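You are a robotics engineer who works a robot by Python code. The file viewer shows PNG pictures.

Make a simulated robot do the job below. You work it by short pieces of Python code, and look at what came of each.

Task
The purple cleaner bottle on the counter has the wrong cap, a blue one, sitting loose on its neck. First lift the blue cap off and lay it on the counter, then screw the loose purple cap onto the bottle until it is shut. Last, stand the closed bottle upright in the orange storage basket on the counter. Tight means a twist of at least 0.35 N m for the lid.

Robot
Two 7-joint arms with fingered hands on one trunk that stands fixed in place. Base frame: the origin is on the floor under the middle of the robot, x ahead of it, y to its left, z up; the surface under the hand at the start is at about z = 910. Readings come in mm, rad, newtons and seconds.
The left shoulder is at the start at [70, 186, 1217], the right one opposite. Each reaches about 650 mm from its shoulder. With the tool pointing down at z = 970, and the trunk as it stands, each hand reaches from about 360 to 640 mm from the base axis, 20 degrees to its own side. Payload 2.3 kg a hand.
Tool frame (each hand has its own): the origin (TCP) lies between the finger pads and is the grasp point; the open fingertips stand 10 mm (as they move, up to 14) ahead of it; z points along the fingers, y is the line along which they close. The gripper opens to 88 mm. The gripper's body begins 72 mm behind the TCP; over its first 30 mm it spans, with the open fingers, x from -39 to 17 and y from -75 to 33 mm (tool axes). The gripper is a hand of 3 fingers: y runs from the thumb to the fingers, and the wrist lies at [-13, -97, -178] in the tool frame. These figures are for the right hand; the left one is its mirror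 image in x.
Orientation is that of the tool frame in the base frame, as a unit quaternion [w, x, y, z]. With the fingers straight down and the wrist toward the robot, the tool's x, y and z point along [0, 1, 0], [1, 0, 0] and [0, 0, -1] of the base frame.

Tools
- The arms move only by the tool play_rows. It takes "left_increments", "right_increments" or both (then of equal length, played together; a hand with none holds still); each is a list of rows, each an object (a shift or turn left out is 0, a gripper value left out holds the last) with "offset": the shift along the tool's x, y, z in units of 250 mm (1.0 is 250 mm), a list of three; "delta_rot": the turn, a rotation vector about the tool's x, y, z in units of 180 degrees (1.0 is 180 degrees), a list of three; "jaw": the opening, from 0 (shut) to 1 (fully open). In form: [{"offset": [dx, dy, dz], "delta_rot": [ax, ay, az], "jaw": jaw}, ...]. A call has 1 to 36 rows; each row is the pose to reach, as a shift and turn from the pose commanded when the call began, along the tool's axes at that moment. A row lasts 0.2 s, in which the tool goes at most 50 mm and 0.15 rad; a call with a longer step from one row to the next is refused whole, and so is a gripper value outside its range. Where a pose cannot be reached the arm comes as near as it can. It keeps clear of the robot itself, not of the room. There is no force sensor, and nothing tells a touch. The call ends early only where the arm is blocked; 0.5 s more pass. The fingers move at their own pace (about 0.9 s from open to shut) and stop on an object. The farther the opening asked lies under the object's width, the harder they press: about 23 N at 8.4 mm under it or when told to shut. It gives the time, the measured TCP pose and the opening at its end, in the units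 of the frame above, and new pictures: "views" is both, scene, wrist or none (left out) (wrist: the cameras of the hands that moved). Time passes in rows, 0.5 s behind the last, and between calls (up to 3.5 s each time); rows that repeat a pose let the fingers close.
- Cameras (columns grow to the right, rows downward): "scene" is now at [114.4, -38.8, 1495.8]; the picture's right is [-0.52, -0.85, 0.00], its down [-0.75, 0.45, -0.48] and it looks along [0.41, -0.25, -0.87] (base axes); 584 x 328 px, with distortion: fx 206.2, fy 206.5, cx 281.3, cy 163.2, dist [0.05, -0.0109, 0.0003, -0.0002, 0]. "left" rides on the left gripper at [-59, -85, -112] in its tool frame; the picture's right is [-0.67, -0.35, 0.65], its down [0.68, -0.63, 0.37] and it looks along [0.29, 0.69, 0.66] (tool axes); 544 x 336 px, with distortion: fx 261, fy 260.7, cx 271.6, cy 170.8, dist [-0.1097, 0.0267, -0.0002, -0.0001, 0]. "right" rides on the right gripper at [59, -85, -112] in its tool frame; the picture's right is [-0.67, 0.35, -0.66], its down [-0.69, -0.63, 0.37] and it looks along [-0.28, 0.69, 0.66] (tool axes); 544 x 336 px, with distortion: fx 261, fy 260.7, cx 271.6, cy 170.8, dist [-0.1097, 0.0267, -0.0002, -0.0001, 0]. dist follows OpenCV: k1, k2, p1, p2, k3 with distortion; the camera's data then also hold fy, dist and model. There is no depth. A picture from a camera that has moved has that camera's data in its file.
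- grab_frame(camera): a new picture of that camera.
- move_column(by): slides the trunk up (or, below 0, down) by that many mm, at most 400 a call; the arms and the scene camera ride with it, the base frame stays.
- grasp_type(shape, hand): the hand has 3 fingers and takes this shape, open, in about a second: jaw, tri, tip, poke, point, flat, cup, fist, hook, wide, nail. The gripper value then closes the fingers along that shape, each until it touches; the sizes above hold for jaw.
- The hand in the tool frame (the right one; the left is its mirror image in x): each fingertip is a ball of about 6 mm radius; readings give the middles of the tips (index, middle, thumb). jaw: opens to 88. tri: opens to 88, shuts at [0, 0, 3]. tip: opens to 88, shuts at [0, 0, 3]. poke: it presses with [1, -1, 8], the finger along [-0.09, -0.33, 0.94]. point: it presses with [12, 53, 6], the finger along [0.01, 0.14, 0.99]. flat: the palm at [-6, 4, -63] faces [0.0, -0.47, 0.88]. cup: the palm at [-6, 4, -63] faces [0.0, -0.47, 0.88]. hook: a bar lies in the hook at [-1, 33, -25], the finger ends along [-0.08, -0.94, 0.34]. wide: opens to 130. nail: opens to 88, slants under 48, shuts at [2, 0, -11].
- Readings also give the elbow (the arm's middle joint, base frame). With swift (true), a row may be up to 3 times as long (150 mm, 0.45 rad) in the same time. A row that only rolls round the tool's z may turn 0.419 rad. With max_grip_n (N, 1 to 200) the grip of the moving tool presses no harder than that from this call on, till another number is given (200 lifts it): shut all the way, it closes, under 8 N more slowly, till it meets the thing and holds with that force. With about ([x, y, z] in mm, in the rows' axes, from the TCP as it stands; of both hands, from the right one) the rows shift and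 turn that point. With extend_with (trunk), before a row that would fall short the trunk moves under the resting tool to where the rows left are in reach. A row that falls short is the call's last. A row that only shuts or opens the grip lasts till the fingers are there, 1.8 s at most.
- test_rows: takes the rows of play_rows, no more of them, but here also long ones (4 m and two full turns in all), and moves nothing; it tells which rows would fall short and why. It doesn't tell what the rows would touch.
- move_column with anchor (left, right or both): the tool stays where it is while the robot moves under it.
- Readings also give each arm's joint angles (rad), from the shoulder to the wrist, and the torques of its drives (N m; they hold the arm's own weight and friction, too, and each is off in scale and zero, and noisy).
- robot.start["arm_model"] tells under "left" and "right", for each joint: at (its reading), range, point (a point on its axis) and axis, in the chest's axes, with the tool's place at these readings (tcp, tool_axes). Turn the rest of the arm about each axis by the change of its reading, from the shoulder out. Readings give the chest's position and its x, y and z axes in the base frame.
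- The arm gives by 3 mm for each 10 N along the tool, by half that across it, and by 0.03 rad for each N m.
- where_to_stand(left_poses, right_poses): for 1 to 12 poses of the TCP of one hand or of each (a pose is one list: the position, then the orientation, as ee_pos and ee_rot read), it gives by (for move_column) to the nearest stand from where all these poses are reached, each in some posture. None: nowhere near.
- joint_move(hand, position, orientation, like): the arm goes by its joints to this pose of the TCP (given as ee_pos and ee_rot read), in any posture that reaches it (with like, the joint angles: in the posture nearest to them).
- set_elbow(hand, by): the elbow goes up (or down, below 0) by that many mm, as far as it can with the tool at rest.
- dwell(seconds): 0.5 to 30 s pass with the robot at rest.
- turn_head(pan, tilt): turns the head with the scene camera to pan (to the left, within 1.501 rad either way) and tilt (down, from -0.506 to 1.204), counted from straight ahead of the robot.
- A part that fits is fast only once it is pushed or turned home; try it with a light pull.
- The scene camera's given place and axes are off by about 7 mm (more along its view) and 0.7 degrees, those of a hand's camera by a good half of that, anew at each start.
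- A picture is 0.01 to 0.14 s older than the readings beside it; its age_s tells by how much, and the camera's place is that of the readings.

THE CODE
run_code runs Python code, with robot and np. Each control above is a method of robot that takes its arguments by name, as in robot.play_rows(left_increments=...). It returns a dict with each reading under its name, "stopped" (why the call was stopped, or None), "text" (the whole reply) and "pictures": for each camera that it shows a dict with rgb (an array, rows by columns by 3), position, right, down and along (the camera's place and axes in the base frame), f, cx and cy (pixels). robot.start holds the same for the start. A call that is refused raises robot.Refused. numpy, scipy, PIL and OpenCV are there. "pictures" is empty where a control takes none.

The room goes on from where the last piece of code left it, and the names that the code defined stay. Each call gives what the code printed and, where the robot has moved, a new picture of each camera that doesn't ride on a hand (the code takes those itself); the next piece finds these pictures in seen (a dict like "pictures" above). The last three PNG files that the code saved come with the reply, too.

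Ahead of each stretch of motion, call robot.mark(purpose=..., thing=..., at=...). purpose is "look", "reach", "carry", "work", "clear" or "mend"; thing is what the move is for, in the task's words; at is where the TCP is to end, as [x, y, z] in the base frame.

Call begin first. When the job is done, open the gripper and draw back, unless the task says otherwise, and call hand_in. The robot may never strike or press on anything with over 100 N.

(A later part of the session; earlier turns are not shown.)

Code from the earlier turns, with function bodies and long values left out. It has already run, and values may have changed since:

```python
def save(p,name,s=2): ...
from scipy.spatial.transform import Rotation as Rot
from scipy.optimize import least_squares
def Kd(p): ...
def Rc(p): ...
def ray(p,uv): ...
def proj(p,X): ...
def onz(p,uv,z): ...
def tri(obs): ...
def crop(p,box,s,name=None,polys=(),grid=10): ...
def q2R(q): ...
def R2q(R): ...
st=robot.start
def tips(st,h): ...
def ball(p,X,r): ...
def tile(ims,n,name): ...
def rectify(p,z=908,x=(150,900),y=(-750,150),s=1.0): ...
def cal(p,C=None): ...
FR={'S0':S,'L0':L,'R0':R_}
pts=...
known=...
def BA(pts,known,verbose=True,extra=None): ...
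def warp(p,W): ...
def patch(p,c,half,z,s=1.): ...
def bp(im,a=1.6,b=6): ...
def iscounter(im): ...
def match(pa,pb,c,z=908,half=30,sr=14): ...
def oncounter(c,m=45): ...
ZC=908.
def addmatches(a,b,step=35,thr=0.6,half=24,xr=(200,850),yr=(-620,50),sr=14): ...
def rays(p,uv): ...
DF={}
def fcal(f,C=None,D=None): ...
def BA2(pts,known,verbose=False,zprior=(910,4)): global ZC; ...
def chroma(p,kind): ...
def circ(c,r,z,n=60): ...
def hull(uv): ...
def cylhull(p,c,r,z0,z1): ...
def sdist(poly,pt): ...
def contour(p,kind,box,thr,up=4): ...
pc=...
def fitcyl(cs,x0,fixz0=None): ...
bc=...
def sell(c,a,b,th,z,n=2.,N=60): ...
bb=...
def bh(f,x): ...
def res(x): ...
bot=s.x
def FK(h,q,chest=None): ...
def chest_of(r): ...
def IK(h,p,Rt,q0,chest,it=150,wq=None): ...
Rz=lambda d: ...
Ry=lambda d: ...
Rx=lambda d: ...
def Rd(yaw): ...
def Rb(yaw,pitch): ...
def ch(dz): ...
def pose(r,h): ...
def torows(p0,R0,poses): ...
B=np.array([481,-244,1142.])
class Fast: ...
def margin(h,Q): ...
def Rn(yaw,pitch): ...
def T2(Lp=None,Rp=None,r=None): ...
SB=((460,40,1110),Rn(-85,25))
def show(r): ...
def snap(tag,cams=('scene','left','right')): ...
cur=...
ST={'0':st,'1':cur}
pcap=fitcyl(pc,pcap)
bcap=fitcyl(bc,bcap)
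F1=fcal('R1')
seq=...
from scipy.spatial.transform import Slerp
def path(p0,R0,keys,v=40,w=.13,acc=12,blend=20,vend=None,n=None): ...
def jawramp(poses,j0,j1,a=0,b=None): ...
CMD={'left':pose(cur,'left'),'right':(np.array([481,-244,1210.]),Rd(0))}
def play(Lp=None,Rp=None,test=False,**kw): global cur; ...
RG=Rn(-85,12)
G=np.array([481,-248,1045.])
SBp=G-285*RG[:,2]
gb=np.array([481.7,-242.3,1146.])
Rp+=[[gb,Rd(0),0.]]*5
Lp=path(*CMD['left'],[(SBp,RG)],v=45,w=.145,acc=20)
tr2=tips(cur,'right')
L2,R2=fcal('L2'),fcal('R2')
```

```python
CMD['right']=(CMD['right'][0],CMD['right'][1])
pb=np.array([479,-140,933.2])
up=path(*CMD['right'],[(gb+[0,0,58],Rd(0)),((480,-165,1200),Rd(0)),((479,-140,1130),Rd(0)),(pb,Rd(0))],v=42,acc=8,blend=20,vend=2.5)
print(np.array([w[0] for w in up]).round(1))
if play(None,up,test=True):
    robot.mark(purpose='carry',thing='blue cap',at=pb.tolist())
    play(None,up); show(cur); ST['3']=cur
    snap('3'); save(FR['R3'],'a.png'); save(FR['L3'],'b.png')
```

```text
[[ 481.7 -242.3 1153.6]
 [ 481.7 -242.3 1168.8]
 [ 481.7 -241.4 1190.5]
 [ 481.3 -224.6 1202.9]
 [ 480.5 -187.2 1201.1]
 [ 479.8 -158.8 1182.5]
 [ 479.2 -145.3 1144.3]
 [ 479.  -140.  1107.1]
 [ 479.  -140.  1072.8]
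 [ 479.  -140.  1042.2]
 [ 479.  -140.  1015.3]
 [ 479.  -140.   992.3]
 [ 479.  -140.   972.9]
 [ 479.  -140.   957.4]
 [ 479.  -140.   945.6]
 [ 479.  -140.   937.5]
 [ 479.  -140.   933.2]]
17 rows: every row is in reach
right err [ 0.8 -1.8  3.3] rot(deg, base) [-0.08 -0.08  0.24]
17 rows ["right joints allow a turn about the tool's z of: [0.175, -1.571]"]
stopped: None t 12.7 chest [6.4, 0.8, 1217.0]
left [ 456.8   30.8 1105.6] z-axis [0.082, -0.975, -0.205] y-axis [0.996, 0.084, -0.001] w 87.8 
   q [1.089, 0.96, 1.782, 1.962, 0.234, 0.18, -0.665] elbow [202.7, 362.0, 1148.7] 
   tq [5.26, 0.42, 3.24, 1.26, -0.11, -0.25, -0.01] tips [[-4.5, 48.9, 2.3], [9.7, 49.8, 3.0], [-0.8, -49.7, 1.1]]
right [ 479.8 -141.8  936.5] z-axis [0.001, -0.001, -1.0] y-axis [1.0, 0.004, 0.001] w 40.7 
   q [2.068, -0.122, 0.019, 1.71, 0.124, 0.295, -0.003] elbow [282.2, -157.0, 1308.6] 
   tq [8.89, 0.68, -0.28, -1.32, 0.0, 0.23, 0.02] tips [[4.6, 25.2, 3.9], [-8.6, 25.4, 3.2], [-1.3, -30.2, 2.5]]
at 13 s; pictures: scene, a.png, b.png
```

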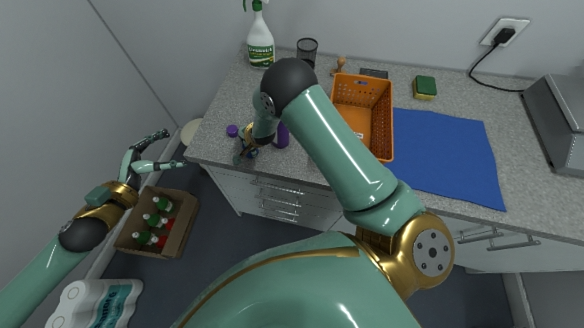

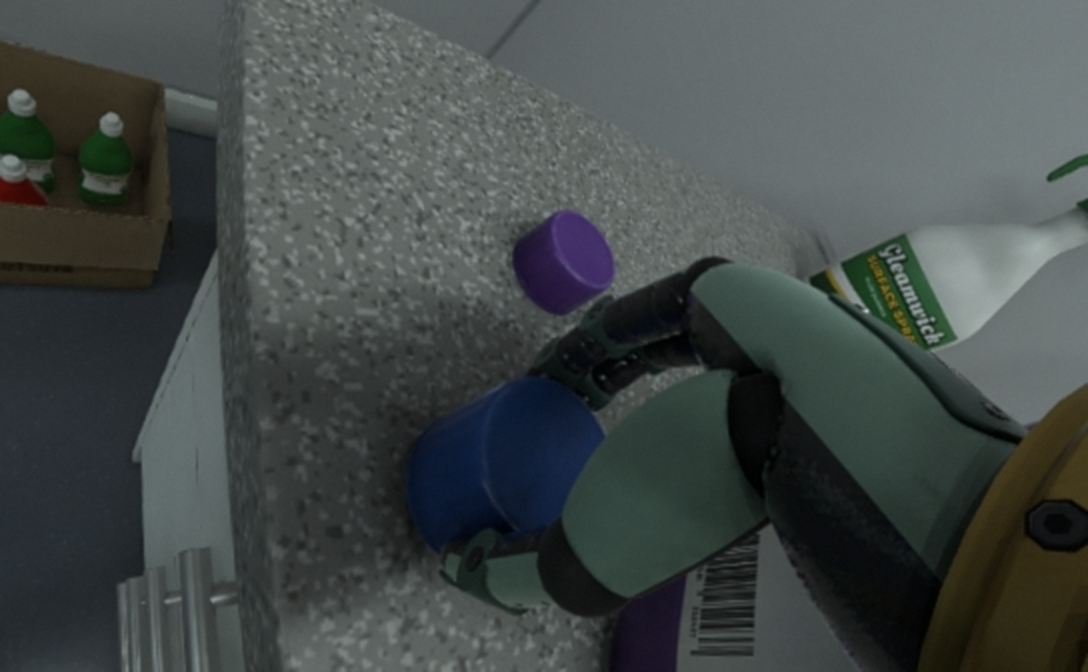

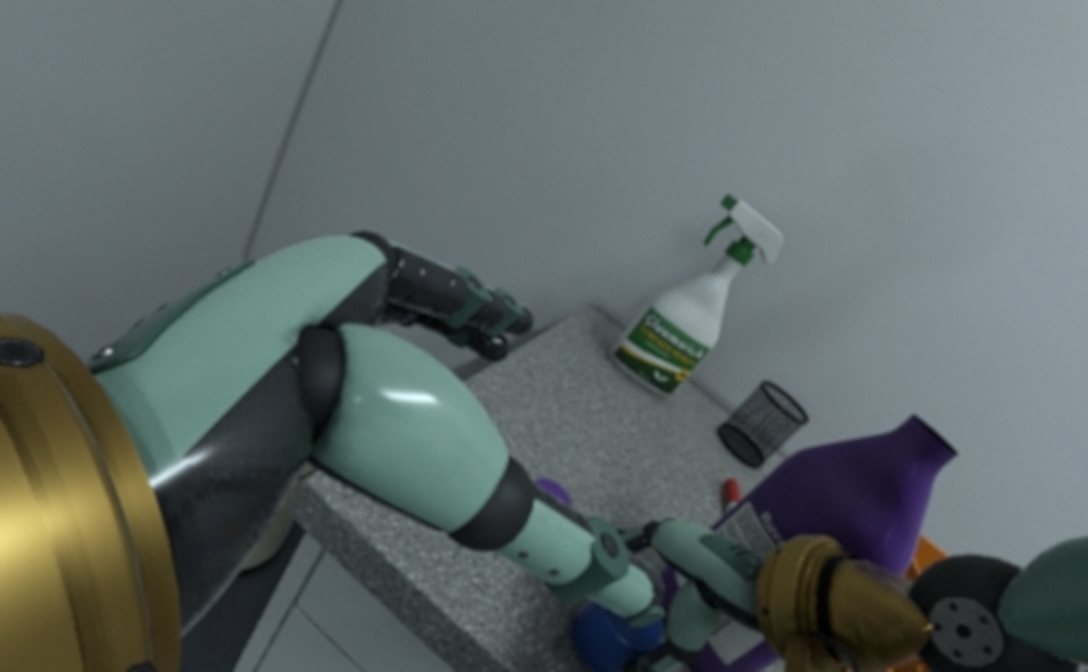

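```python
for a,b in [('R2','R3'),('R1','R3'),('L0','R3')]: addmatches(a,b,step=25,half=18,xr=(440,720),yr=(-220,30))
W=BA2(pts,known)
for f in DF: print(f,DF[f][:3],np.degrees(DF[f][3:]))
pc['R2']=contour(FR['R2'],'purple',(98,130,144,175),.09)
pc['R3']=contour(FR['R3'],'purple',(250,98,314,163),.09)
pcap=fitcyl(pc,pcap); bcap=fitcyl(bc,bcap)
R3=fcal('R3'); R2=fcal('R2')
# blue cap in the hand, from its outline in both right-hand pictures
tile([crop(R2,(190,160,320,300),6),crop(R3,(190,160,320,300),6)],2,'a.png')
crop(fcal('L3'),(420,190,500,260),12,'b.png')
print(FK('right',cur['right_joint angles'],chest_of(cur))[0],FK('right',ST['2']['right_joint angles'],chest_of(ST['2']))[0],FK('right',ST['1']['right_joint angles'],chest_of(ST['1']))[0])
```

```text
R2 R3 22 [ 1.12 -0.36] [0.39 0.33]
R1 R3 22 [ 1.25 -1.16] [0.53 0.26]
L0 R3 22 [-0.27 -0.33] [0.34 0.17]
scene [6.86 2.31 6.09] [0.07, 0.27, -0.6]
left [ 1.16  2.42 -2.57] [0.21, 0.02, 0.08]
right [ 3.75 -5.77  1.44] [-0.13, -0.01, -0.23]
ZC 910.8023632880254
S0 [0.01 0.14 0.06] [-0.01  0.01  0.  ]
L0 [-0.46  0.18 -0.26] [-0.01  0.07  0.03]
R0 [ 0.46 -0.04  0.02] [ 0.02 -0.04  0.  ]
S1 [ 0.01 -0.07 -0.05] [ 0.01 -0.01  0.  ]
L1 [-0. -0.  0.] [-0.  0.  0.]
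R1 [-0.19 -0.29  0.16] [-0.06 -0.02  0.01]
S2 [-0.06 -0.11 -0.04] [ 0.02 -0.01 -0.01]
L2 [0.37 0.24 0.23] [ 0.01 -0.02  0.06]
R2 [-0.18  0.15  0.03] [ 0.02  0.   -0.03]
S3 [0. 0. 0.] [-0.  0.  0.]
L3 [-0. -0.  0.] [-0.  0.  0.]
R3 [ 0.02  0.18 -0.16] [0.03 0.05 0.02]
[ 579.38 -126.61   19.11  910.7   933.95] rms 0.23
[ 480.26 -243.82   23.67 1124.99 1161.81] rms 0.3
[ 475.61 -139.42  937.07] [ 477.45 -240.63 1147.98] [ 477.58 -242.   1212.13]
at 13 s; pictures: a.png, b.png
```

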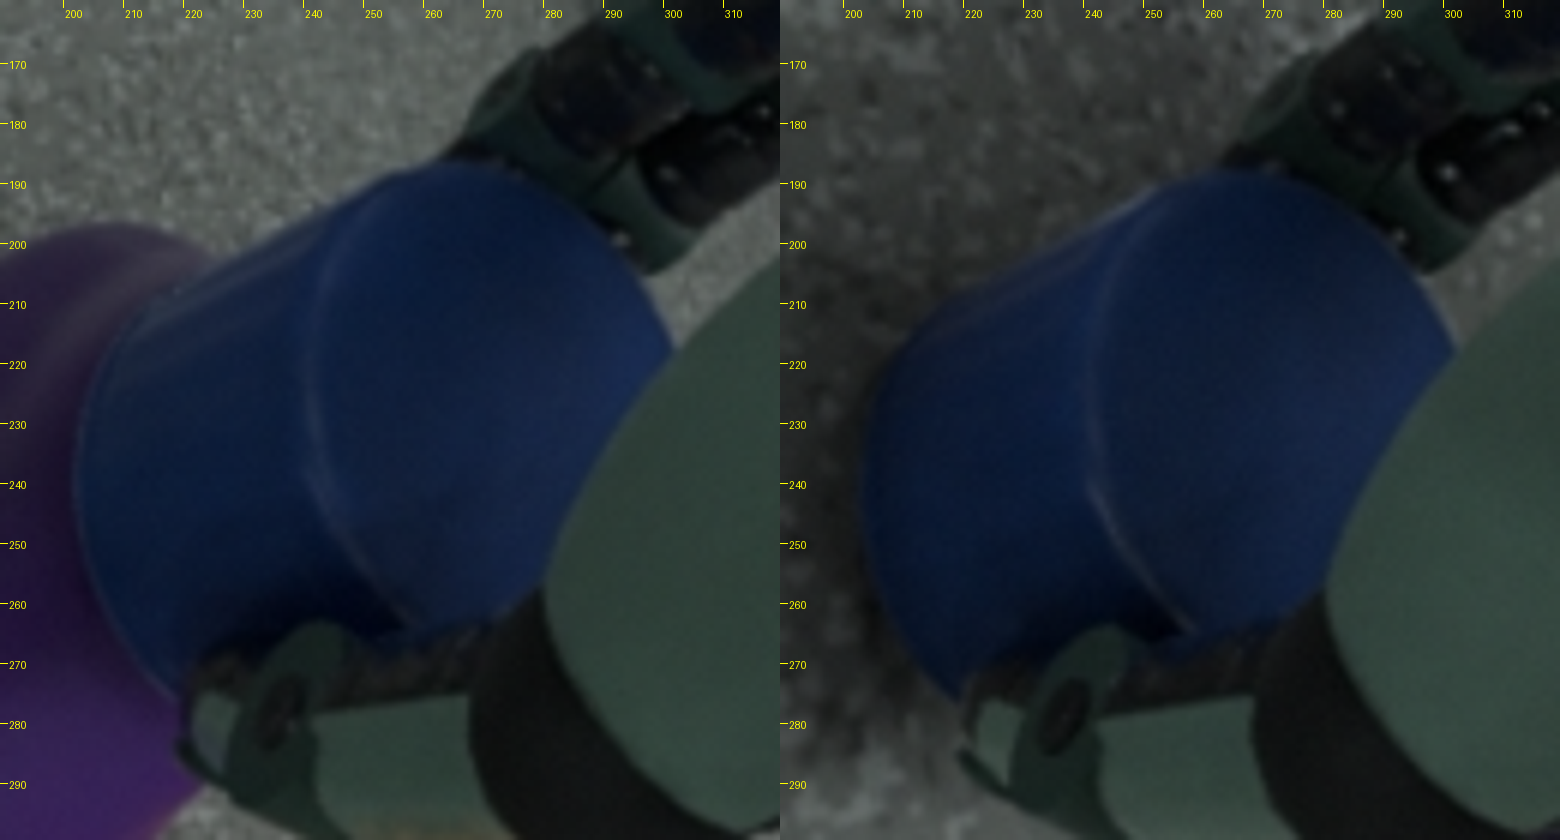

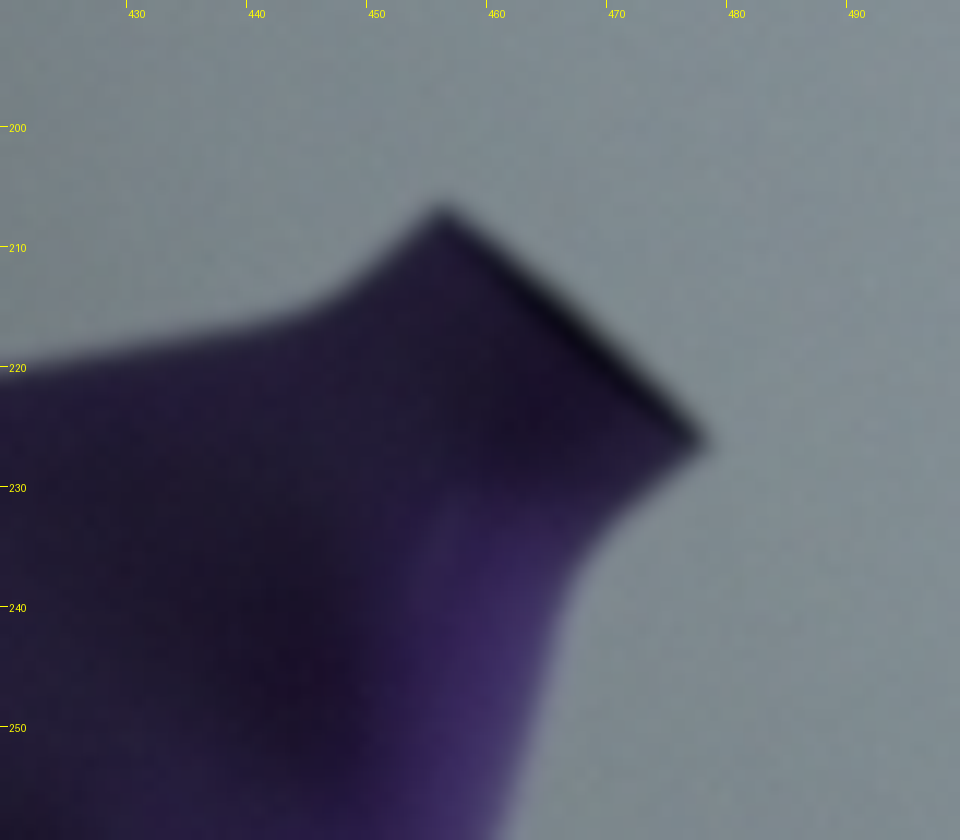

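```python
def toolfromcam(p,h):
    # nominal mount from the start pictures
    p0=FR['R0' if h=='right' else 'L0']; t0,R0=pose(st,h)
    M=Rc(p0)@R0; off=R0.T@(p0['position']-t0)
    R=Rc(p).T@M; u,_,vt=np.linalg.svd(R); R=u@vt
    return p['position']-R@off,R,off
for f in ('R1','R2','R3'): print(f,toolfromcam(FR[f],'right')[0],ST[f[1]]['right_ee_pos'],toolfromcam(FR[f],'right')[2])
snap('3b',['right']); print(toolfromcam(FR['R3b'],'right')[0]); del FR['R3b']
r=robot.grab_frame(camera='right'); print(r['text'])
L3=fcal('L3')
for uv in [(456.3,206.2),(478.8,226.3),(445.5,215.3),(468.3,235.5)]:
    o,v=ray(L3,uv); t=(-244-o[1])/v[1]; print(uv,o+t*v)
```

```text
R1 [ 482.84 -244.07 1208.89] [481.4, -242.9, 1208.7] [  59.26  -85.96 -111.89]
R2 [ 482.8  -243.83 1146.22] [481.2, -242.7, 1146.8] [  59.26  -85.96 -111.89]
R3 [ 480.08 -141.44  934.99] [479.8, -141.8, 936.5] [  59.26  -85.96 -111.89]
[ 480.08 -141.44  934.99]
taken
(456.3, 206.2) [ 498.71 -244.   1144.05]
(478.8, 226.3) [ 463.89 -244.   1145.09]
(445.5, 215.3) [ 499.27 -244.   1126.57]
(468.3, 235.5) [ 463.43 -244.   1129.06]
at 13 s; pictures: none, as the robot has not moved
```

```python
OFF={'right':np.array([58.9,-85.05,-111.6]),'left':np.array([-58.9,-85.05,-111.6])}
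MM={h:Rc(FR[h[0].upper()+'0'])@pose(st,h)[1] for h in ('left','right')}
def tool(p):
    h=p['cam']; R=Rc(p).T@MM[h]; u,_,vt=np.linalg.svd(R); R=u@vt
    return p['position']-R@OFF[h],R
def ftips(f):
    p=FR[f]; t,R=tool(p); return t+np.array(ST[f[1:]][p['cam']+'_fingertips'])@R.T
for k in '0123': print(k,tool(FR['L'+k])[0]-ST[k]['left_ee_pos'],tool(FR['R'+k])[0]-ST[k]['right_ee_pos'])
tl,tr=ftips('L0'),ftips('R0')
known=[('L0',tl[0],(259.3,159.5),1),('L0',tl[1],(246.5,173.3),1),('L0',tl[2],(319.5,295),5),
       ('R0',tr[0],(277.5,171),1),('R0',tr[1],(290.5,184.7),1),('R0',tr[2],(209.5,320),5),
       ('S0',tl[2],(169,134),1.5),('S0',tr[0],(385,42.8),1),('S0',tr[1],(391.3,39.8),1.2),('S0',tr[2],(436,74),1.5),
       ('L2',ftips('R2')[0],(447.3,200.5),1)]
W=BA2(pts,known); pcap=fitcyl(pc,pcap)
p0=CMD['right'][0]; R0=Rd(0)
dn=p0+[0,0,-2.5]
gp=np.array([pcap[0]+2.3,pcap[1]+1.7,926.5]); print(gp)
A=[[dn,R0,None],[dn,R0,.62],[dn,R0,.72]]
Bp=path(dn,R0,[(dn+[0,0,42],R0),(np.r_[gp[:2],974],R0),(gp,R0)],v=30,acc=9,blend=16,vend=3)
for w in Bp: w[2]=.72
print(np.array([w[0] for w in Bp]).round(1))
Cp=[[gp,R0,.5],[gp,R0,0.],[gp,R0,0.]]
if play(None,A+Bp+Cp,test=True):
    robot.mark(purpose='carry',thing='blue cap',at=dn.tolist())
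    play(None,A)
    robot.mark(purpose='reach',thing='purple cap',at=gp.tolist())
    play(None,Bp+Cp,max_grip_n=200); show(cur); ST['4']=cur
    snap('4'); save(FR['R4'],'a.png'); save(FR['L4'],'b.png'); print(tool(FR['R4']))
```

```text
0 [ 1.39 -1.04  1.36] [-0.91  0.36  0.3 ]
1 [-0.13 -0.74  1.3 ] [ 0.53 -0.82  0.48]
2 [-0.2  -0.83  0.89] [ 0.69 -0.78 -0.29]
3 [0.65 0.68 0.14] [-0.63  0.72 -1.22]
scene [6.51 1.47 6.09] [0.11, 0.25, -0.71]
left [ 0.9   1.27 -2.47] [0.25, -0.02, -0.03]
right [ 4.11 -5.78  1.96] [-0.09, -0.02, -0.34]
ZC 910.7957461487244
[ 580.05 -127.11   19.12  910.66  933.92] rms 0.23
[ 582.35 -125.41  926.5 ]
[[ 479.  -140.   938.9]
 [ 479.  -140.   955.2]
 [ 487.2 -138.8  971.2]
 [ 513.6 -135.1  973.1]
 [ 541.4 -131.2  973.5]
 [ 565.9 -127.7  973.8]
 [ 579.9 -125.7  967.3]
 [ 582.4 -125.4  953. ]
 [ 582.4 -125.4  940.1]
 [ 582.4 -125.4  931.3]
 [ 582.4 -125.4  926.5]]
17 rows: every row is in reach
right err [-1.9 -1.3  2.3] rot(deg, base) [-0.08 -0.08  0.16]
3 rows ["right joints allow a turn about the tool's z of: [0.175, -1.571]"]
right err [-1.65 -2.49  1.1 ] rot(deg, base) [-0.08 -0.08  0.16]
14 rows ["right joints allow a turn about the tool's z of: [0.524, -0.349]"]
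stopped: None t 19.3 chest [6.9, 0.9, 1217.0]
left [ 456.6   30.8 1105.8] z-axis [0.08, -0.976, -0.203] y-axis [0.997, 0.083, -0.002] w 87.8 
   q [1.089, 0.962, 1.785, 1.967, 0.232, 0.182, -0.665] elbow [202.7, 362.0, 1148.7] 
   tq [5.0, 1.15, 3.16, 1.15, -0.12, -0.32, 0.0] tips [[-4.5, 48.9, 2.3], [9.7, 49.8, 3.0], [-0.8, -49.7, 1.1]]
right [ 580.7 -127.9  927.6] z-axis [0.001, -0.001, -1.0] y-axis [1.0, 0.003, 0.001] w 31.4 
   q [1.682, -0.173, -0.148, 0.777, 0.154, -0.264, 0.073] elbow [296.6, -151.4, 1221.8] 
   tq [9.85, -0.28, -0.8, -2.33, 0.03, 0.16, 0.05] tips [[5.1, 22.0, 3.3], [-8.8, 22.0, 2.7], [-0.3, -22.7, 2.2]]
(array([ 581.19, -126.4 ,  927.77]), array([[-0.,  1.,  0.],
       [ 1.,  0.,  0.],
       [ 0.,  0., -1.]]))
at 19 s; pictures: scene, a.png, b.png
```

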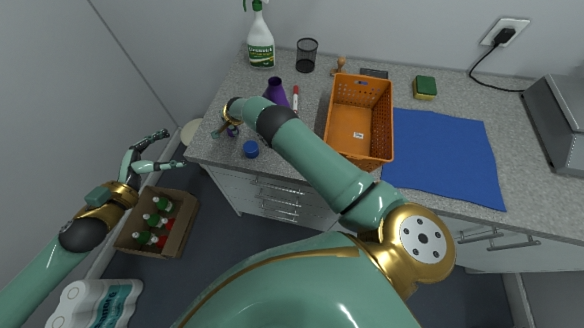

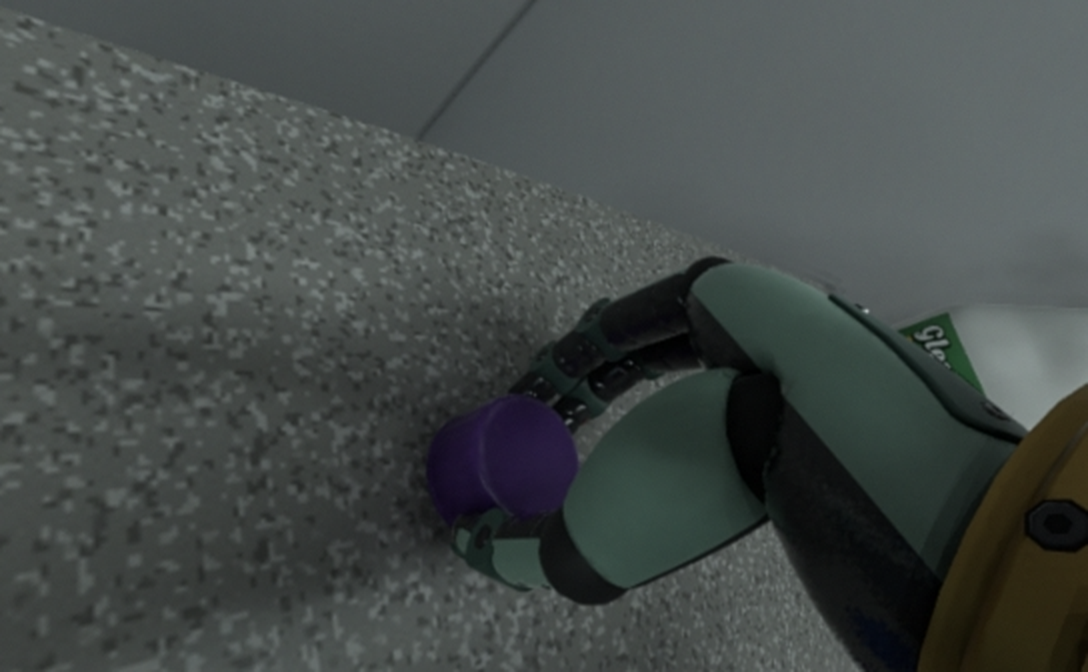

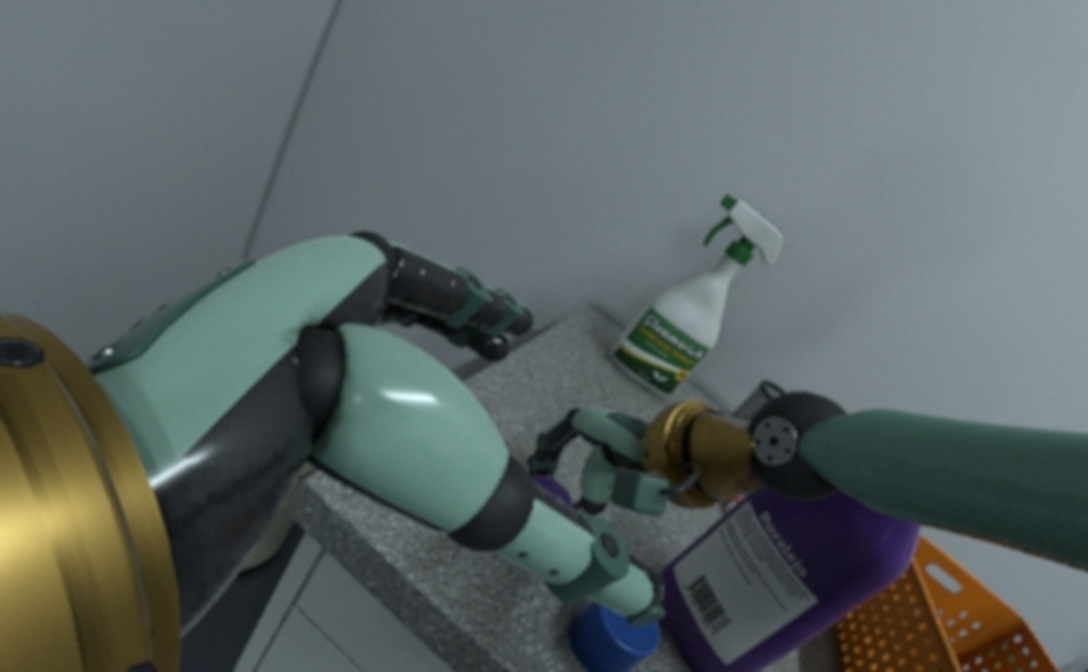

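```python
for a,b in [('R3','R4'),('R2','R4')]: addmatches(a,b,step=25,half=18,xr=(540,760),yr=(-250,30))
W=BA2(pts,known); pcap=fitcyl(pc,pcap)
R4=fcal('R4'); t4,T4=tool(FR['R4'])
c4=contour(FR['R4'],'purple',(205,190,300,272),.09)
c4=c4[~((c4[:,1]>250)&(c4[:,0]>223))&~((c4[:,0]>281)&(c4[:,1]>236))]
def res(x): return sdist(cylhull(R4,x[:2],x[2],ZC,x[3]),c4)
s=least_squares(res,[581,-128,19,934],jac=lambda x:np.array([(res(x+e*.1)-res(x-e*.1))/.2 for e in np.eye(4)]).T,loss='soft_l1',f_scale=.4)
x=s.x; print(x,np.sqrt((s.fun**2).mean()),'in tool',T4.T@(np.r_[x[:2],ZC]-t4),T4.T@(np.r_[x[:2],x[3]]-t4))
S4=fcal('S4'); L3=fcal('L3'); L2=fcal('L2')
nk=tri([(S4,(274.5,80.3)),(L3,(467.5,216.2))]); print(nk)
bb['R1']=contour(FR['R1'],'all',(85,205,215,330),.09); c=bb['R1']; bb['R1']=c[(c[:,1]>298)&(c[:,0]<175)]
c=contour(FR['L2'],'all',(325,205,470,336),.09); bb['L2']=c[((c[:,0]<385)&(c[:,1]<245+(385-c[:,0])*.9)&(c[:,1]<278))|((c[:,1]>288)&(c[:,0]>400))]
def res(x): return np.concatenate([sdist(bh(f,x),c) for f,c in bb.items()])
s=least_squares(res,bot,jac=lambda x:np.array([(res(x+e*.1)-res(x-e*.1))/.2 for e in np.eye(7)]).T,loss='soft_l1',f_scale=.4)
bot=s.x; print(bot)
tile([crop(R4,(195,180,305,290),7,None,[cylhull(R4,x[:2],x[2],ZC,x[3]),proj(R4,circ(x[:2],x[2],x[3]))]),crop(S4,(255,65,295,105),16,None,[proj(S4,circ(nk[0][:2],17.3,nk[0][2]))]),
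 crop(L2,(320,190,480,336),5,None,[bh('L2',bot)]+[[u] for u in bb['L2'][::3]]),crop(fcal('R1'),(80,200,240,336),5,None,[bh('R1',bot)])],2,'a.png')
```

```text
R3 R4 12 [-1.45  1.11] [0.13 0.15]
R2 R4 13 [-1.13  0.8 ] [0.07 0.11]
scene [6.78 1.34 6.16] [0.12, 0.27, -0.67]
left [ 1.01  1.22 -2.6 ] [0.27, -0.01, -0.01]
right [ 4.26 -5.75  2.06] [-0.1, -0.01, -0.32]
ZC 910.9832571377884
[ 579.78 -127.     19.11  910.84  934.09] rms 0.23
[ 581.12 -126.75   18.67  935.64] 0.593626890897805 in tool [-0.37 -0.08 16.79] [-0.35 -0.07 -7.87]
(array([ 481.58, -245.62, 1144.8 ]), [0.0, 0.0])
[ 480.18 -244.75   49.1    30.33    5.72 1070.43   24.24]
at 19 s; pictures: a.png
```

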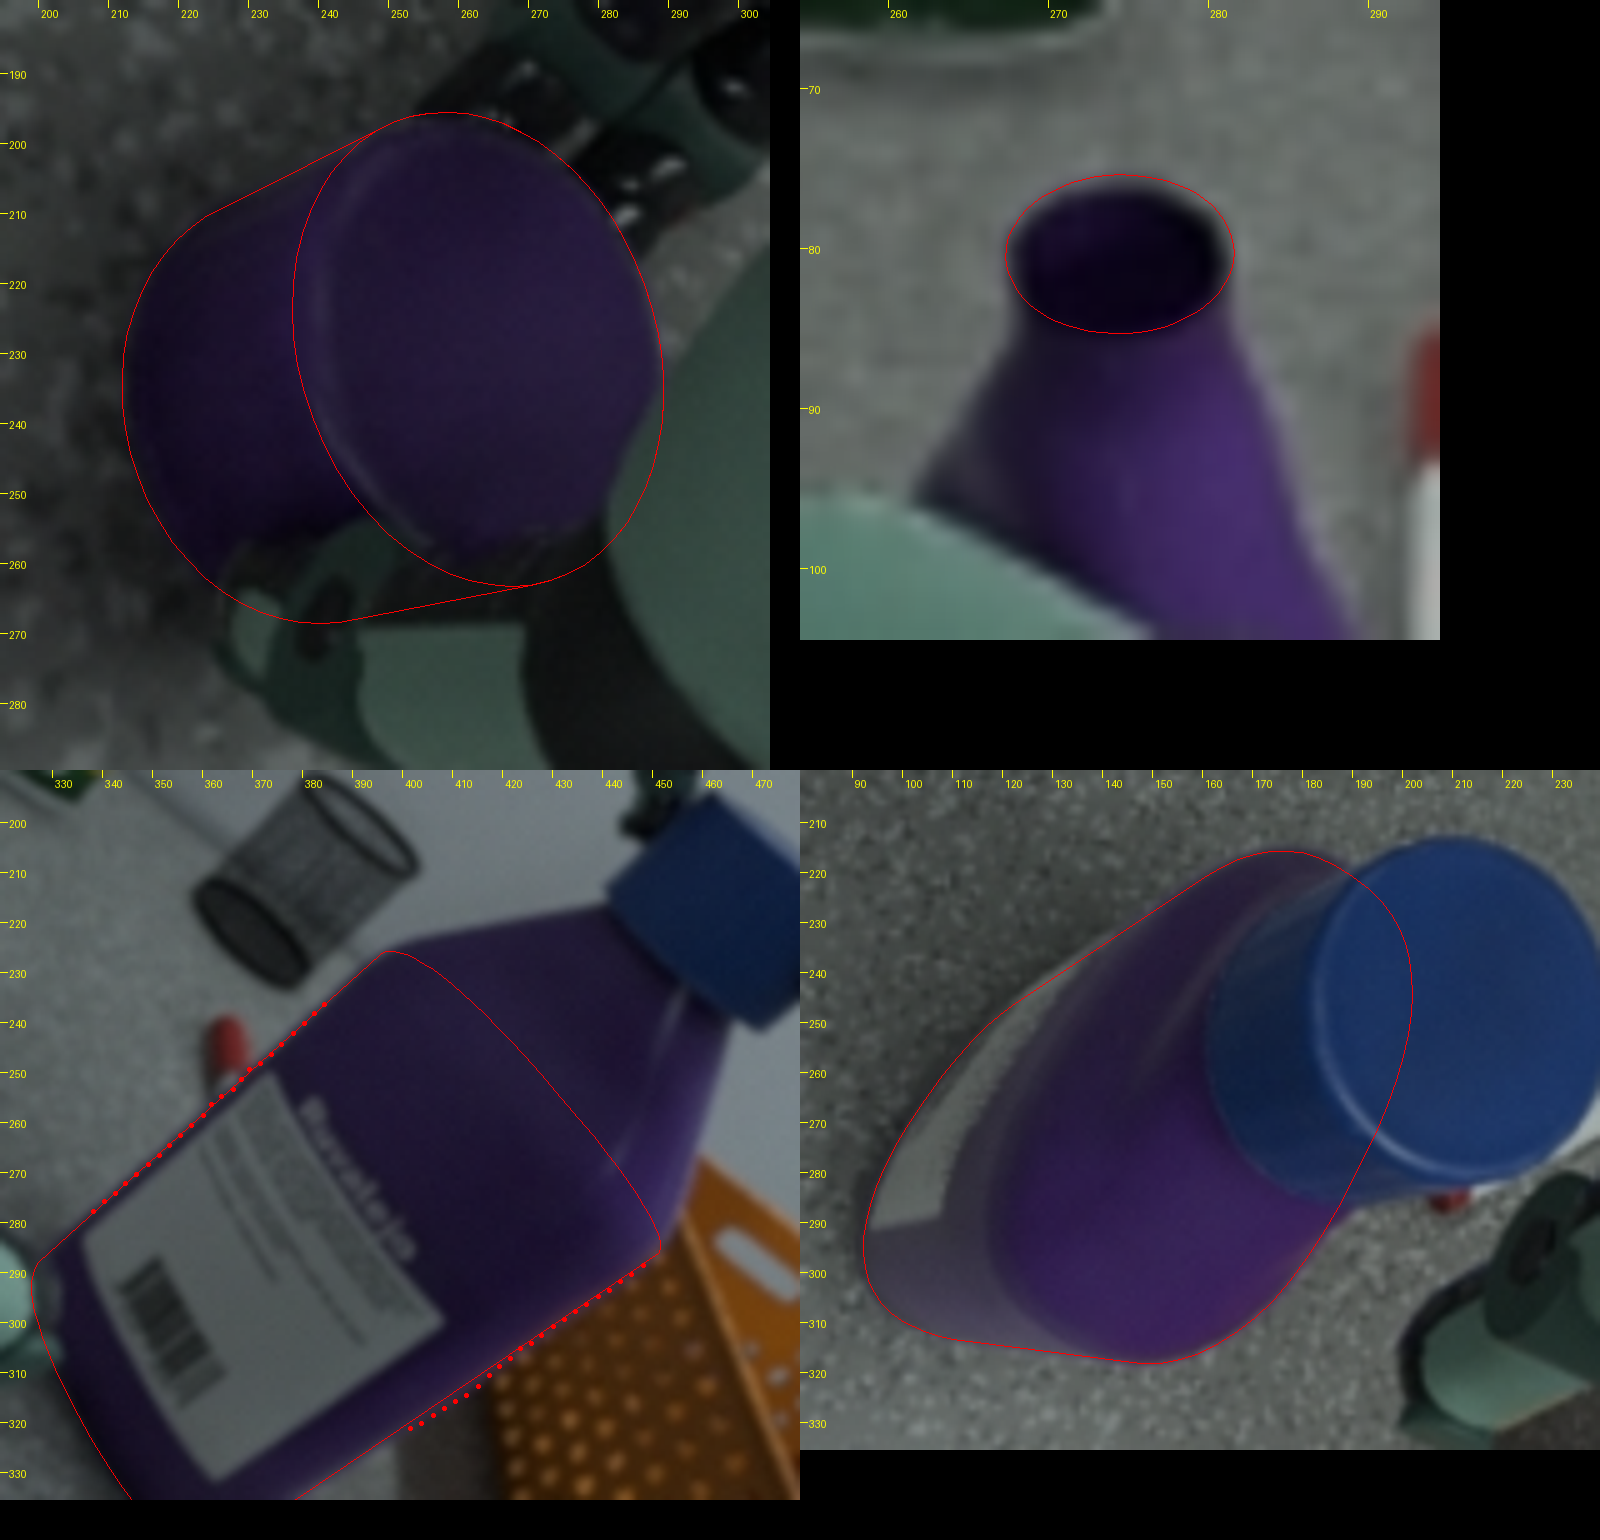

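```python
CAPT=np.array([-1.5,0,16.8])   # middle of the cap's lower rim in the tool frame
NK=np.array([481.0,-245.2,1144.8])
def capped(p,yaw): R=Rd(yaw); return (np.array(p,float)-R@CAPT,R)
p0,R0=CMD['right']
Rp=path(p0,R0,[(p0+[0,0,40],R0),((548,-130,1130),Rd(5)),((530,-150,1192),Rd(18)),capped(NK+[0,0,28],58)],v=44,w=.14,acc=12,blend=30,vend=5)
RG=Rn(-84.3,12); G=np.array([480.3,-244.8,1045.])+3*RG[:,2]
Lp=path(*CMD['left'],[(G-110*RG[:,2],RG),(G,RG)],v=42,acc=10,blend=30,vend=3)
Lp=[[CMD['left'][0],CMD['left'][1],None]]*6+Lp
for i in range(max(len(Lp),len(Rp))): print(i,Lp[min(i,len(Lp)-1)][0].round(),Rp[min(i,len(Rp)-1)][0].round())
if play(Lp,Rp,test=True):
    robot.mark(purpose='reach',thing='purple cleaner bottle',at=G.tolist())
    cur=robot.grasp_type(shape='wide',hand='left'); print(cur['left_gripper_width'],cur['left_fingertips'])
    robot.mark(purpose='carry',thing='purple cap',at=Rp[-1][0].tolist())
    play(Lp,Rp); show(cur); ST['5']=cur
    snap('5'); save(FR['R5'],'a.png'); save(FR['L5'],'b.png'); print(tool(FR['R5'])[0],tool(FR['L5'])[0])
```

```text
0 [ 457.   30. 1104.] [ 582. -125.  938.]
1 [ 457.   30. 1104.] [ 581. -126.  961.]
2 [ 457.   30. 1104.] [ 576. -126.  994.]
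3 [ 457.   30. 1104.] [ 568. -127. 1036.]
4 [ 457.   30. 1104.] [ 559. -129. 1078.]
5 [ 457.   30. 1104.] [ 550. -131. 1119.]
6 [ 457.   21. 1102.] [ 540. -139. 1158.]
7 [ 459.    4. 1099.] [ 529. -153. 1186.]
8 [ 461.  -21. 1093.] [ 519. -170. 1191.]
9 [ 463.  -55. 1086.] [ 510. -188. 1191.]
10 [ 466.  -93. 1078.] [ 502. -203. 1191.]
11 [ 469. -127. 1070.] [ 495. -216. 1190.]
12 [ 472. -156. 1064.] [ 489. -227. 1190.]
13 [ 474. -182. 1058.] [ 485. -235. 1190.]
14 [ 476. -204. 1054.] [ 481. -241. 1190.]
15 [ 478. -221. 1050.] [ 480. -244. 1190.]
16 [ 479. -234. 1047.] [ 480. -244. 1190.]
17 [ 480. -243. 1045.] [ 480. -244. 1190.]
18 [ 481. -248. 1044.] [ 480. -244. 1190.]
19 rows: every row is in reach
127.6 [[-5.4, 69.7, -10.8], [9.5, 67.6, -9.3], [-0.4, -69.9, -11.4]]
left err [-0.99 -0.08 -0.18] rot(deg, base) [ 0.24 -0.07 -0.  ]
right err [-0.83 -4.39  1.8 ] rot(deg, base) [ 0.14  0.08 -0.05]
19 rows ["left joints allow a turn about the tool's z of: [0.0, -0.873]", "right joints allow a turn about the tool's z of: [1.571, -0.175]"]
stopped: None t 25.1 chest [6.9, -4.1, 1216.3]
left [ 479.6 -247.8 1044.2] z-axis [0.097, -0.972, -0.212] y-axis [0.995, 0.099, 0.002] w 129.4 
   q [0.922, -0.293, 1.932, 0.88, -0.305, 0.283, -0.623] elbow [244.4, 100.4, 1095.6] 
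   tq [5.59, -2.3, 1.71, 2.58, -0.17, -0.27, -0.01] tips [[-4.9, 70.3, -12.6], [9.0, 70.4, -10.4], [-1.2, -71.0, -13.4]]
right [ 478.9 -248.8 1191.4] z-axis [-0.001, 0.002, -1.0] y-axis [0.531, 0.848, 0.001] w 30.2 
   q [2.384, 0.534, 0.354, 0.843, -0.033, -1.33, -1.192] elbow [222.7, -296.9, 1346.1] 
   tq [8.64, -2.27, 1.95, -1.5, 0.27, 0.09, 0.03] tips [[5.4, 21.2, 2.8], [-9.9, 21.7, 3.6], [-0.9, -22.6, 3.2]]
[ 479.23 -247.7  1191.22] [ 479.94 -246.45 1046.4 ]
at 25 s; pictures: scene, a.png, b.png
```

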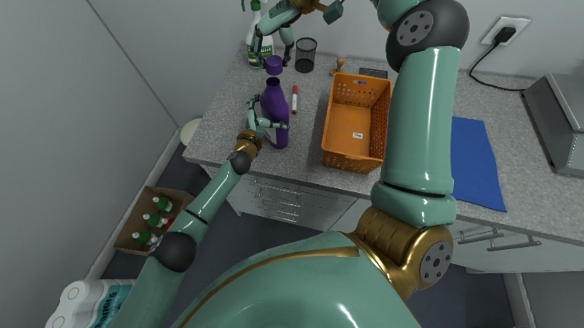

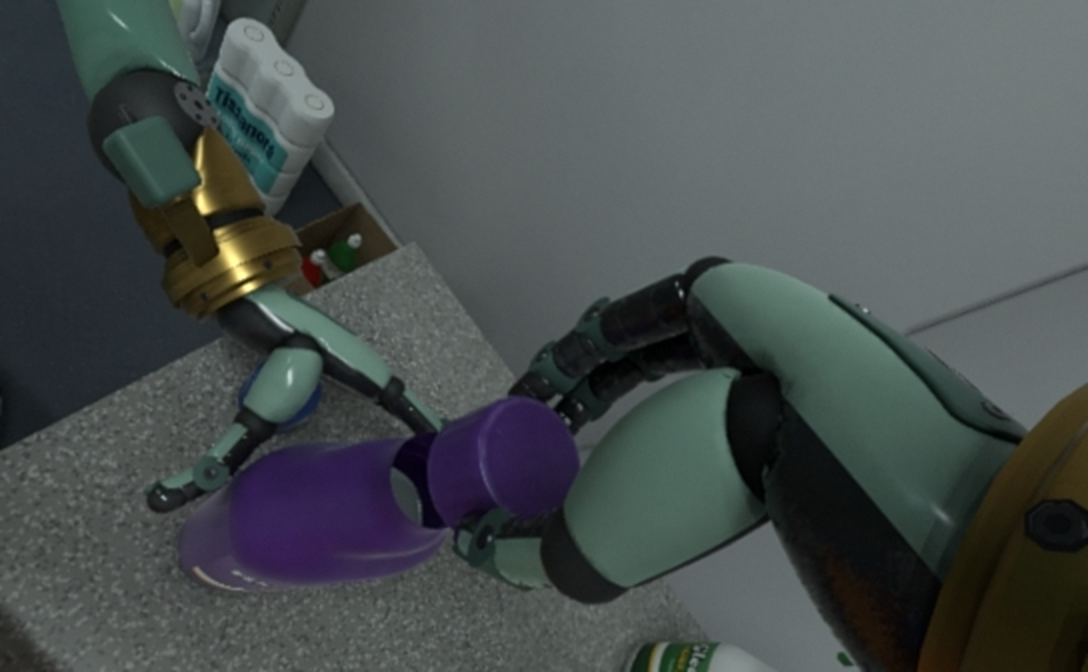

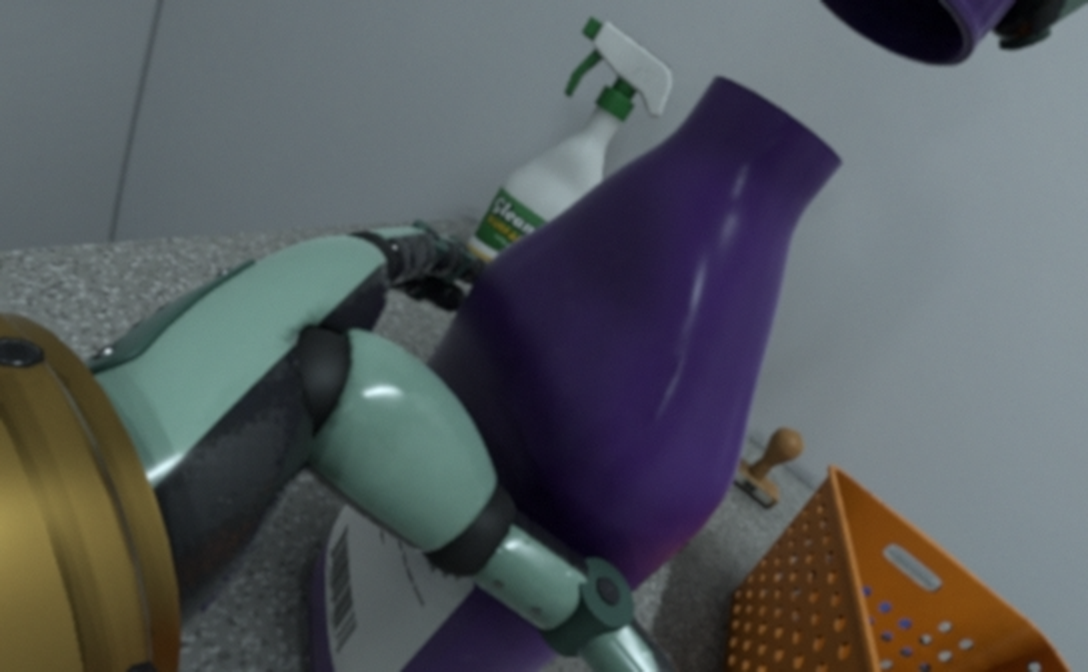

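```python
G2=CMD['left'][0]+3*RG[:,2]
Lp=[[G2,RG,j] for j in (.92,.84,.78,.73,.68,.62,.55,.55)]
if play(Lp,None,test=True):
    robot.mark(purpose='reach',thing='purple cleaner bottle',at=G2.tolist())
    play(Lp,None,max_grip_n=200); show(cur); ST['6']=cur
    snap('6'); save(FR['R6'],'a.png'); save(FR['L6'],'b.png'); print(tool(FR['R6'])[0],tool(FR['L6'])[0])
```

```text
8 rows: every row is in reach
left err [ 0.02  1.44 -0.25] rot(deg, base) [ 0.13 -0.16 -0.24]
8 rows ["left joints allow a turn about the tool's z of: [0.0, -0.873]"]
stopped: None t 28.1 chest [6.5, -3.4, 1217.8]
left [ 480.9 -249.2 1043.5] z-axis [0.094, -0.973, -0.21] y-axis [0.995, 0.095, 0.003] w 96.5 
   q [0.916, -0.319, 1.951, 0.838, -0.335, 0.262, -0.618] elbow [244.1, 97.5, 1095.7] 
   tq [6.18, -3.06, 1.22, 2.72, -0.07, -0.47, 0.01] tips [[-6.6, 51.0, -0.3], [9.1, 52.1, 0.3], [-0.1, -55.4, -1.1]]
right [ 478.8 -248.8 1191.6] z-axis [-0.001, 0.002, -1.0] y-axis [0.531, 0.848, 0.001] w 30.3 
   q [2.386, 0.536, 0.353, 0.845, -0.033, -1.33, -1.194] elbow [224.9, -295.0, 1347.2] 
   tq [7.39, -2.63, 2.08, -1.99, 0.32, 0.03, 0.03] tips [[5.4, 21.2, 2.8], [-9.9, 21.7, 3.6], [-0.1, -23.7, 2.8]]
[ 479.06 -247.72 1191.45] [ 480.04 -250.47 1043.54]
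at 28 s; pictures: scene, a.png, b.png
```

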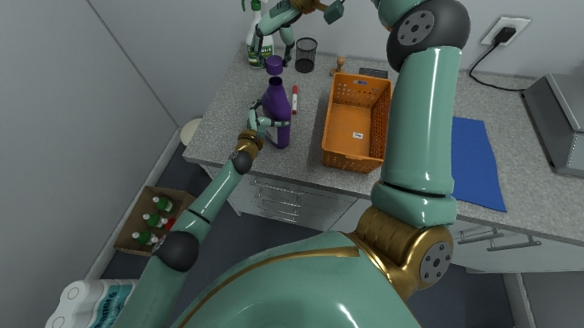

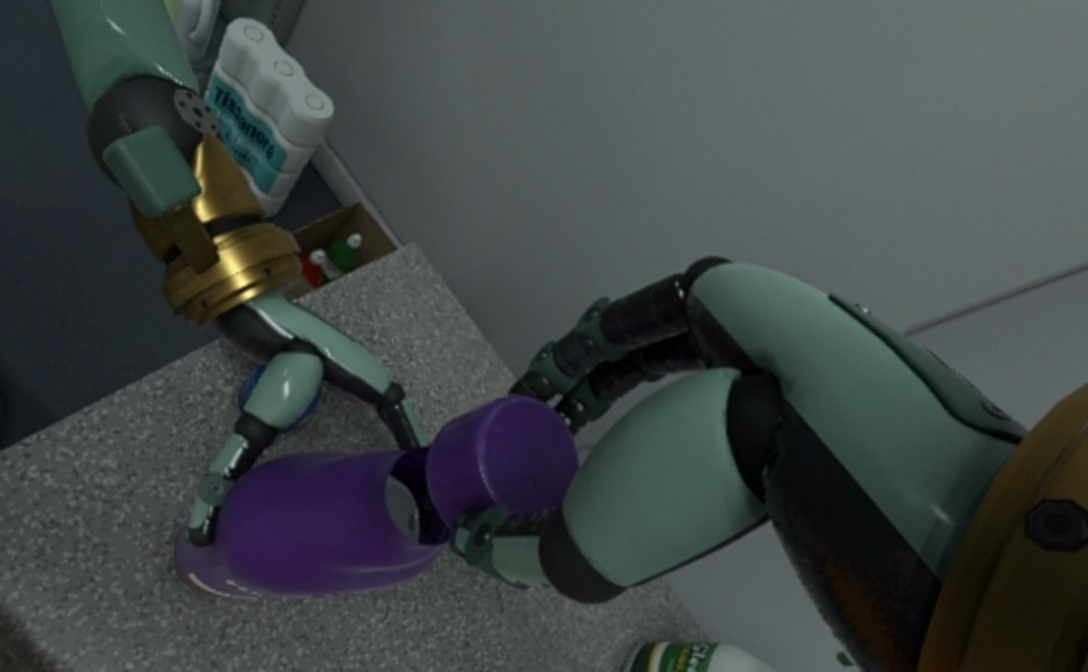

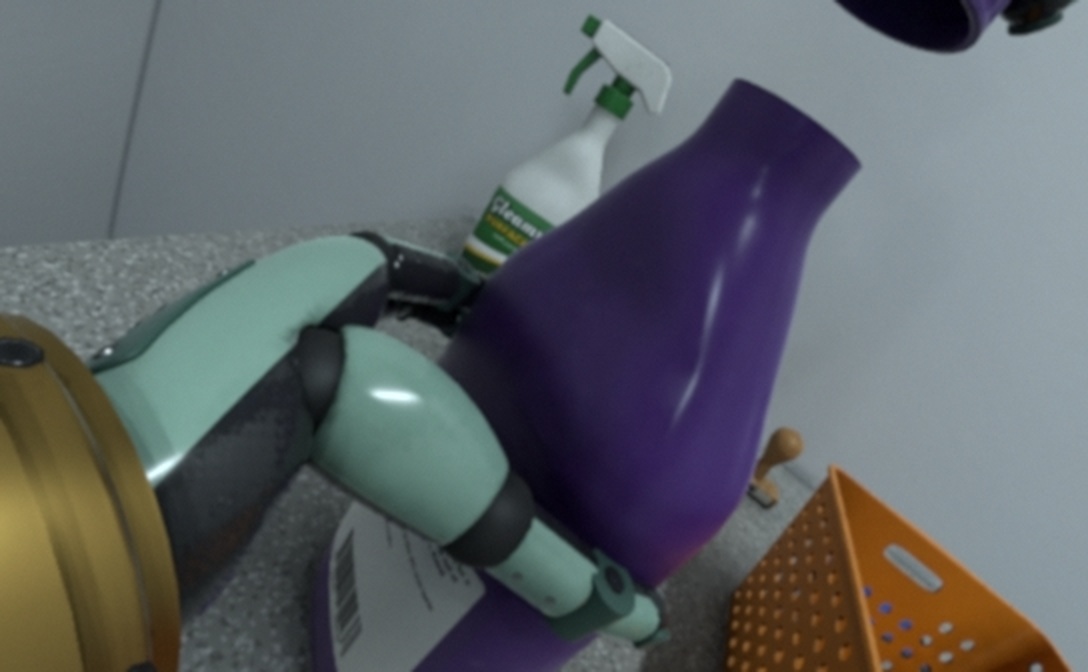

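```python
for a,b in [('R2','R5'),('L0','R5'),('R5','R6'),('S5','R5'),('S6','R6'),('R1','L5'),('R1','L6')]: addmatches(a,b,step=30,half=20)
W=BA2(pts,known)
for f in ('S5','L5','R5','S6','L6','R6'): print(f,DF[f][:3],np.degrees(DF[f][3:]))
def gam(p,g=.6):
    q=dict(p); q['rgb']=(255*(p['rgb']/255.)**g).astype('u1'); return q
tile([crop(gam(fcal('R'+k)),(75,195,245,310),5) for k in '56'],2,'a.png')
tile([crop(gam(fcal('L'+k)),(335,0,544,130),4) for k in '56'],2,'b.png')
tile([crop(gam(fcal('S'+k)),(240,40,310,160),7) for k in '56'],2,'c.png')
```

```text
R2 R5 8 [-1.29  0.81] [0.13 0.2 ]
L0 R5 12 [-2.23  0.69] [0.46 0.26]
R5 R6 17 [-0.06 -0.01] [0.11 0.24]
S5 R5 12 [-1.07  0.4 ] [0.37 0.4 ]
S6 R6 12 [-1.18  0.36] [0.43 0.39]
R1 L5 2 [0.27 0.06] [0.06 0.05]
R1 L6 2 [-2.26 -1.97] [0.15 0.06]
scene [6.33 1.97 6.64] [0.07, 0.21, -0.68]
left [ 0.99  1.3  -2.72] [0.26, -0.05, -0.01]
right [ 4.35 -5.56  1.66] [-0.06, -0.03, -0.27]
ZC 911.1664153313385
S5 [ 0.21  0.1  -0.21] [-0.01 -0.   -0.01]
L5 [-0.06 -0.28 -0.19] [-0.04  0.04 -0.04]
R5 [ 0.06 -0.11 -0.03] [-0.01 -0.05  0.03]
S6 [ 0.07  0.06 -0.15] [-0.    0.   -0.01]
L6 [0.13 0.4  0.35] [ 0.05 -0.07  0.06]
R6 [ 0.12 -0.15  0.25] [-0.02 -0.03  0.04]
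at 28 s; pictures: a.png, b.png, c.png
```

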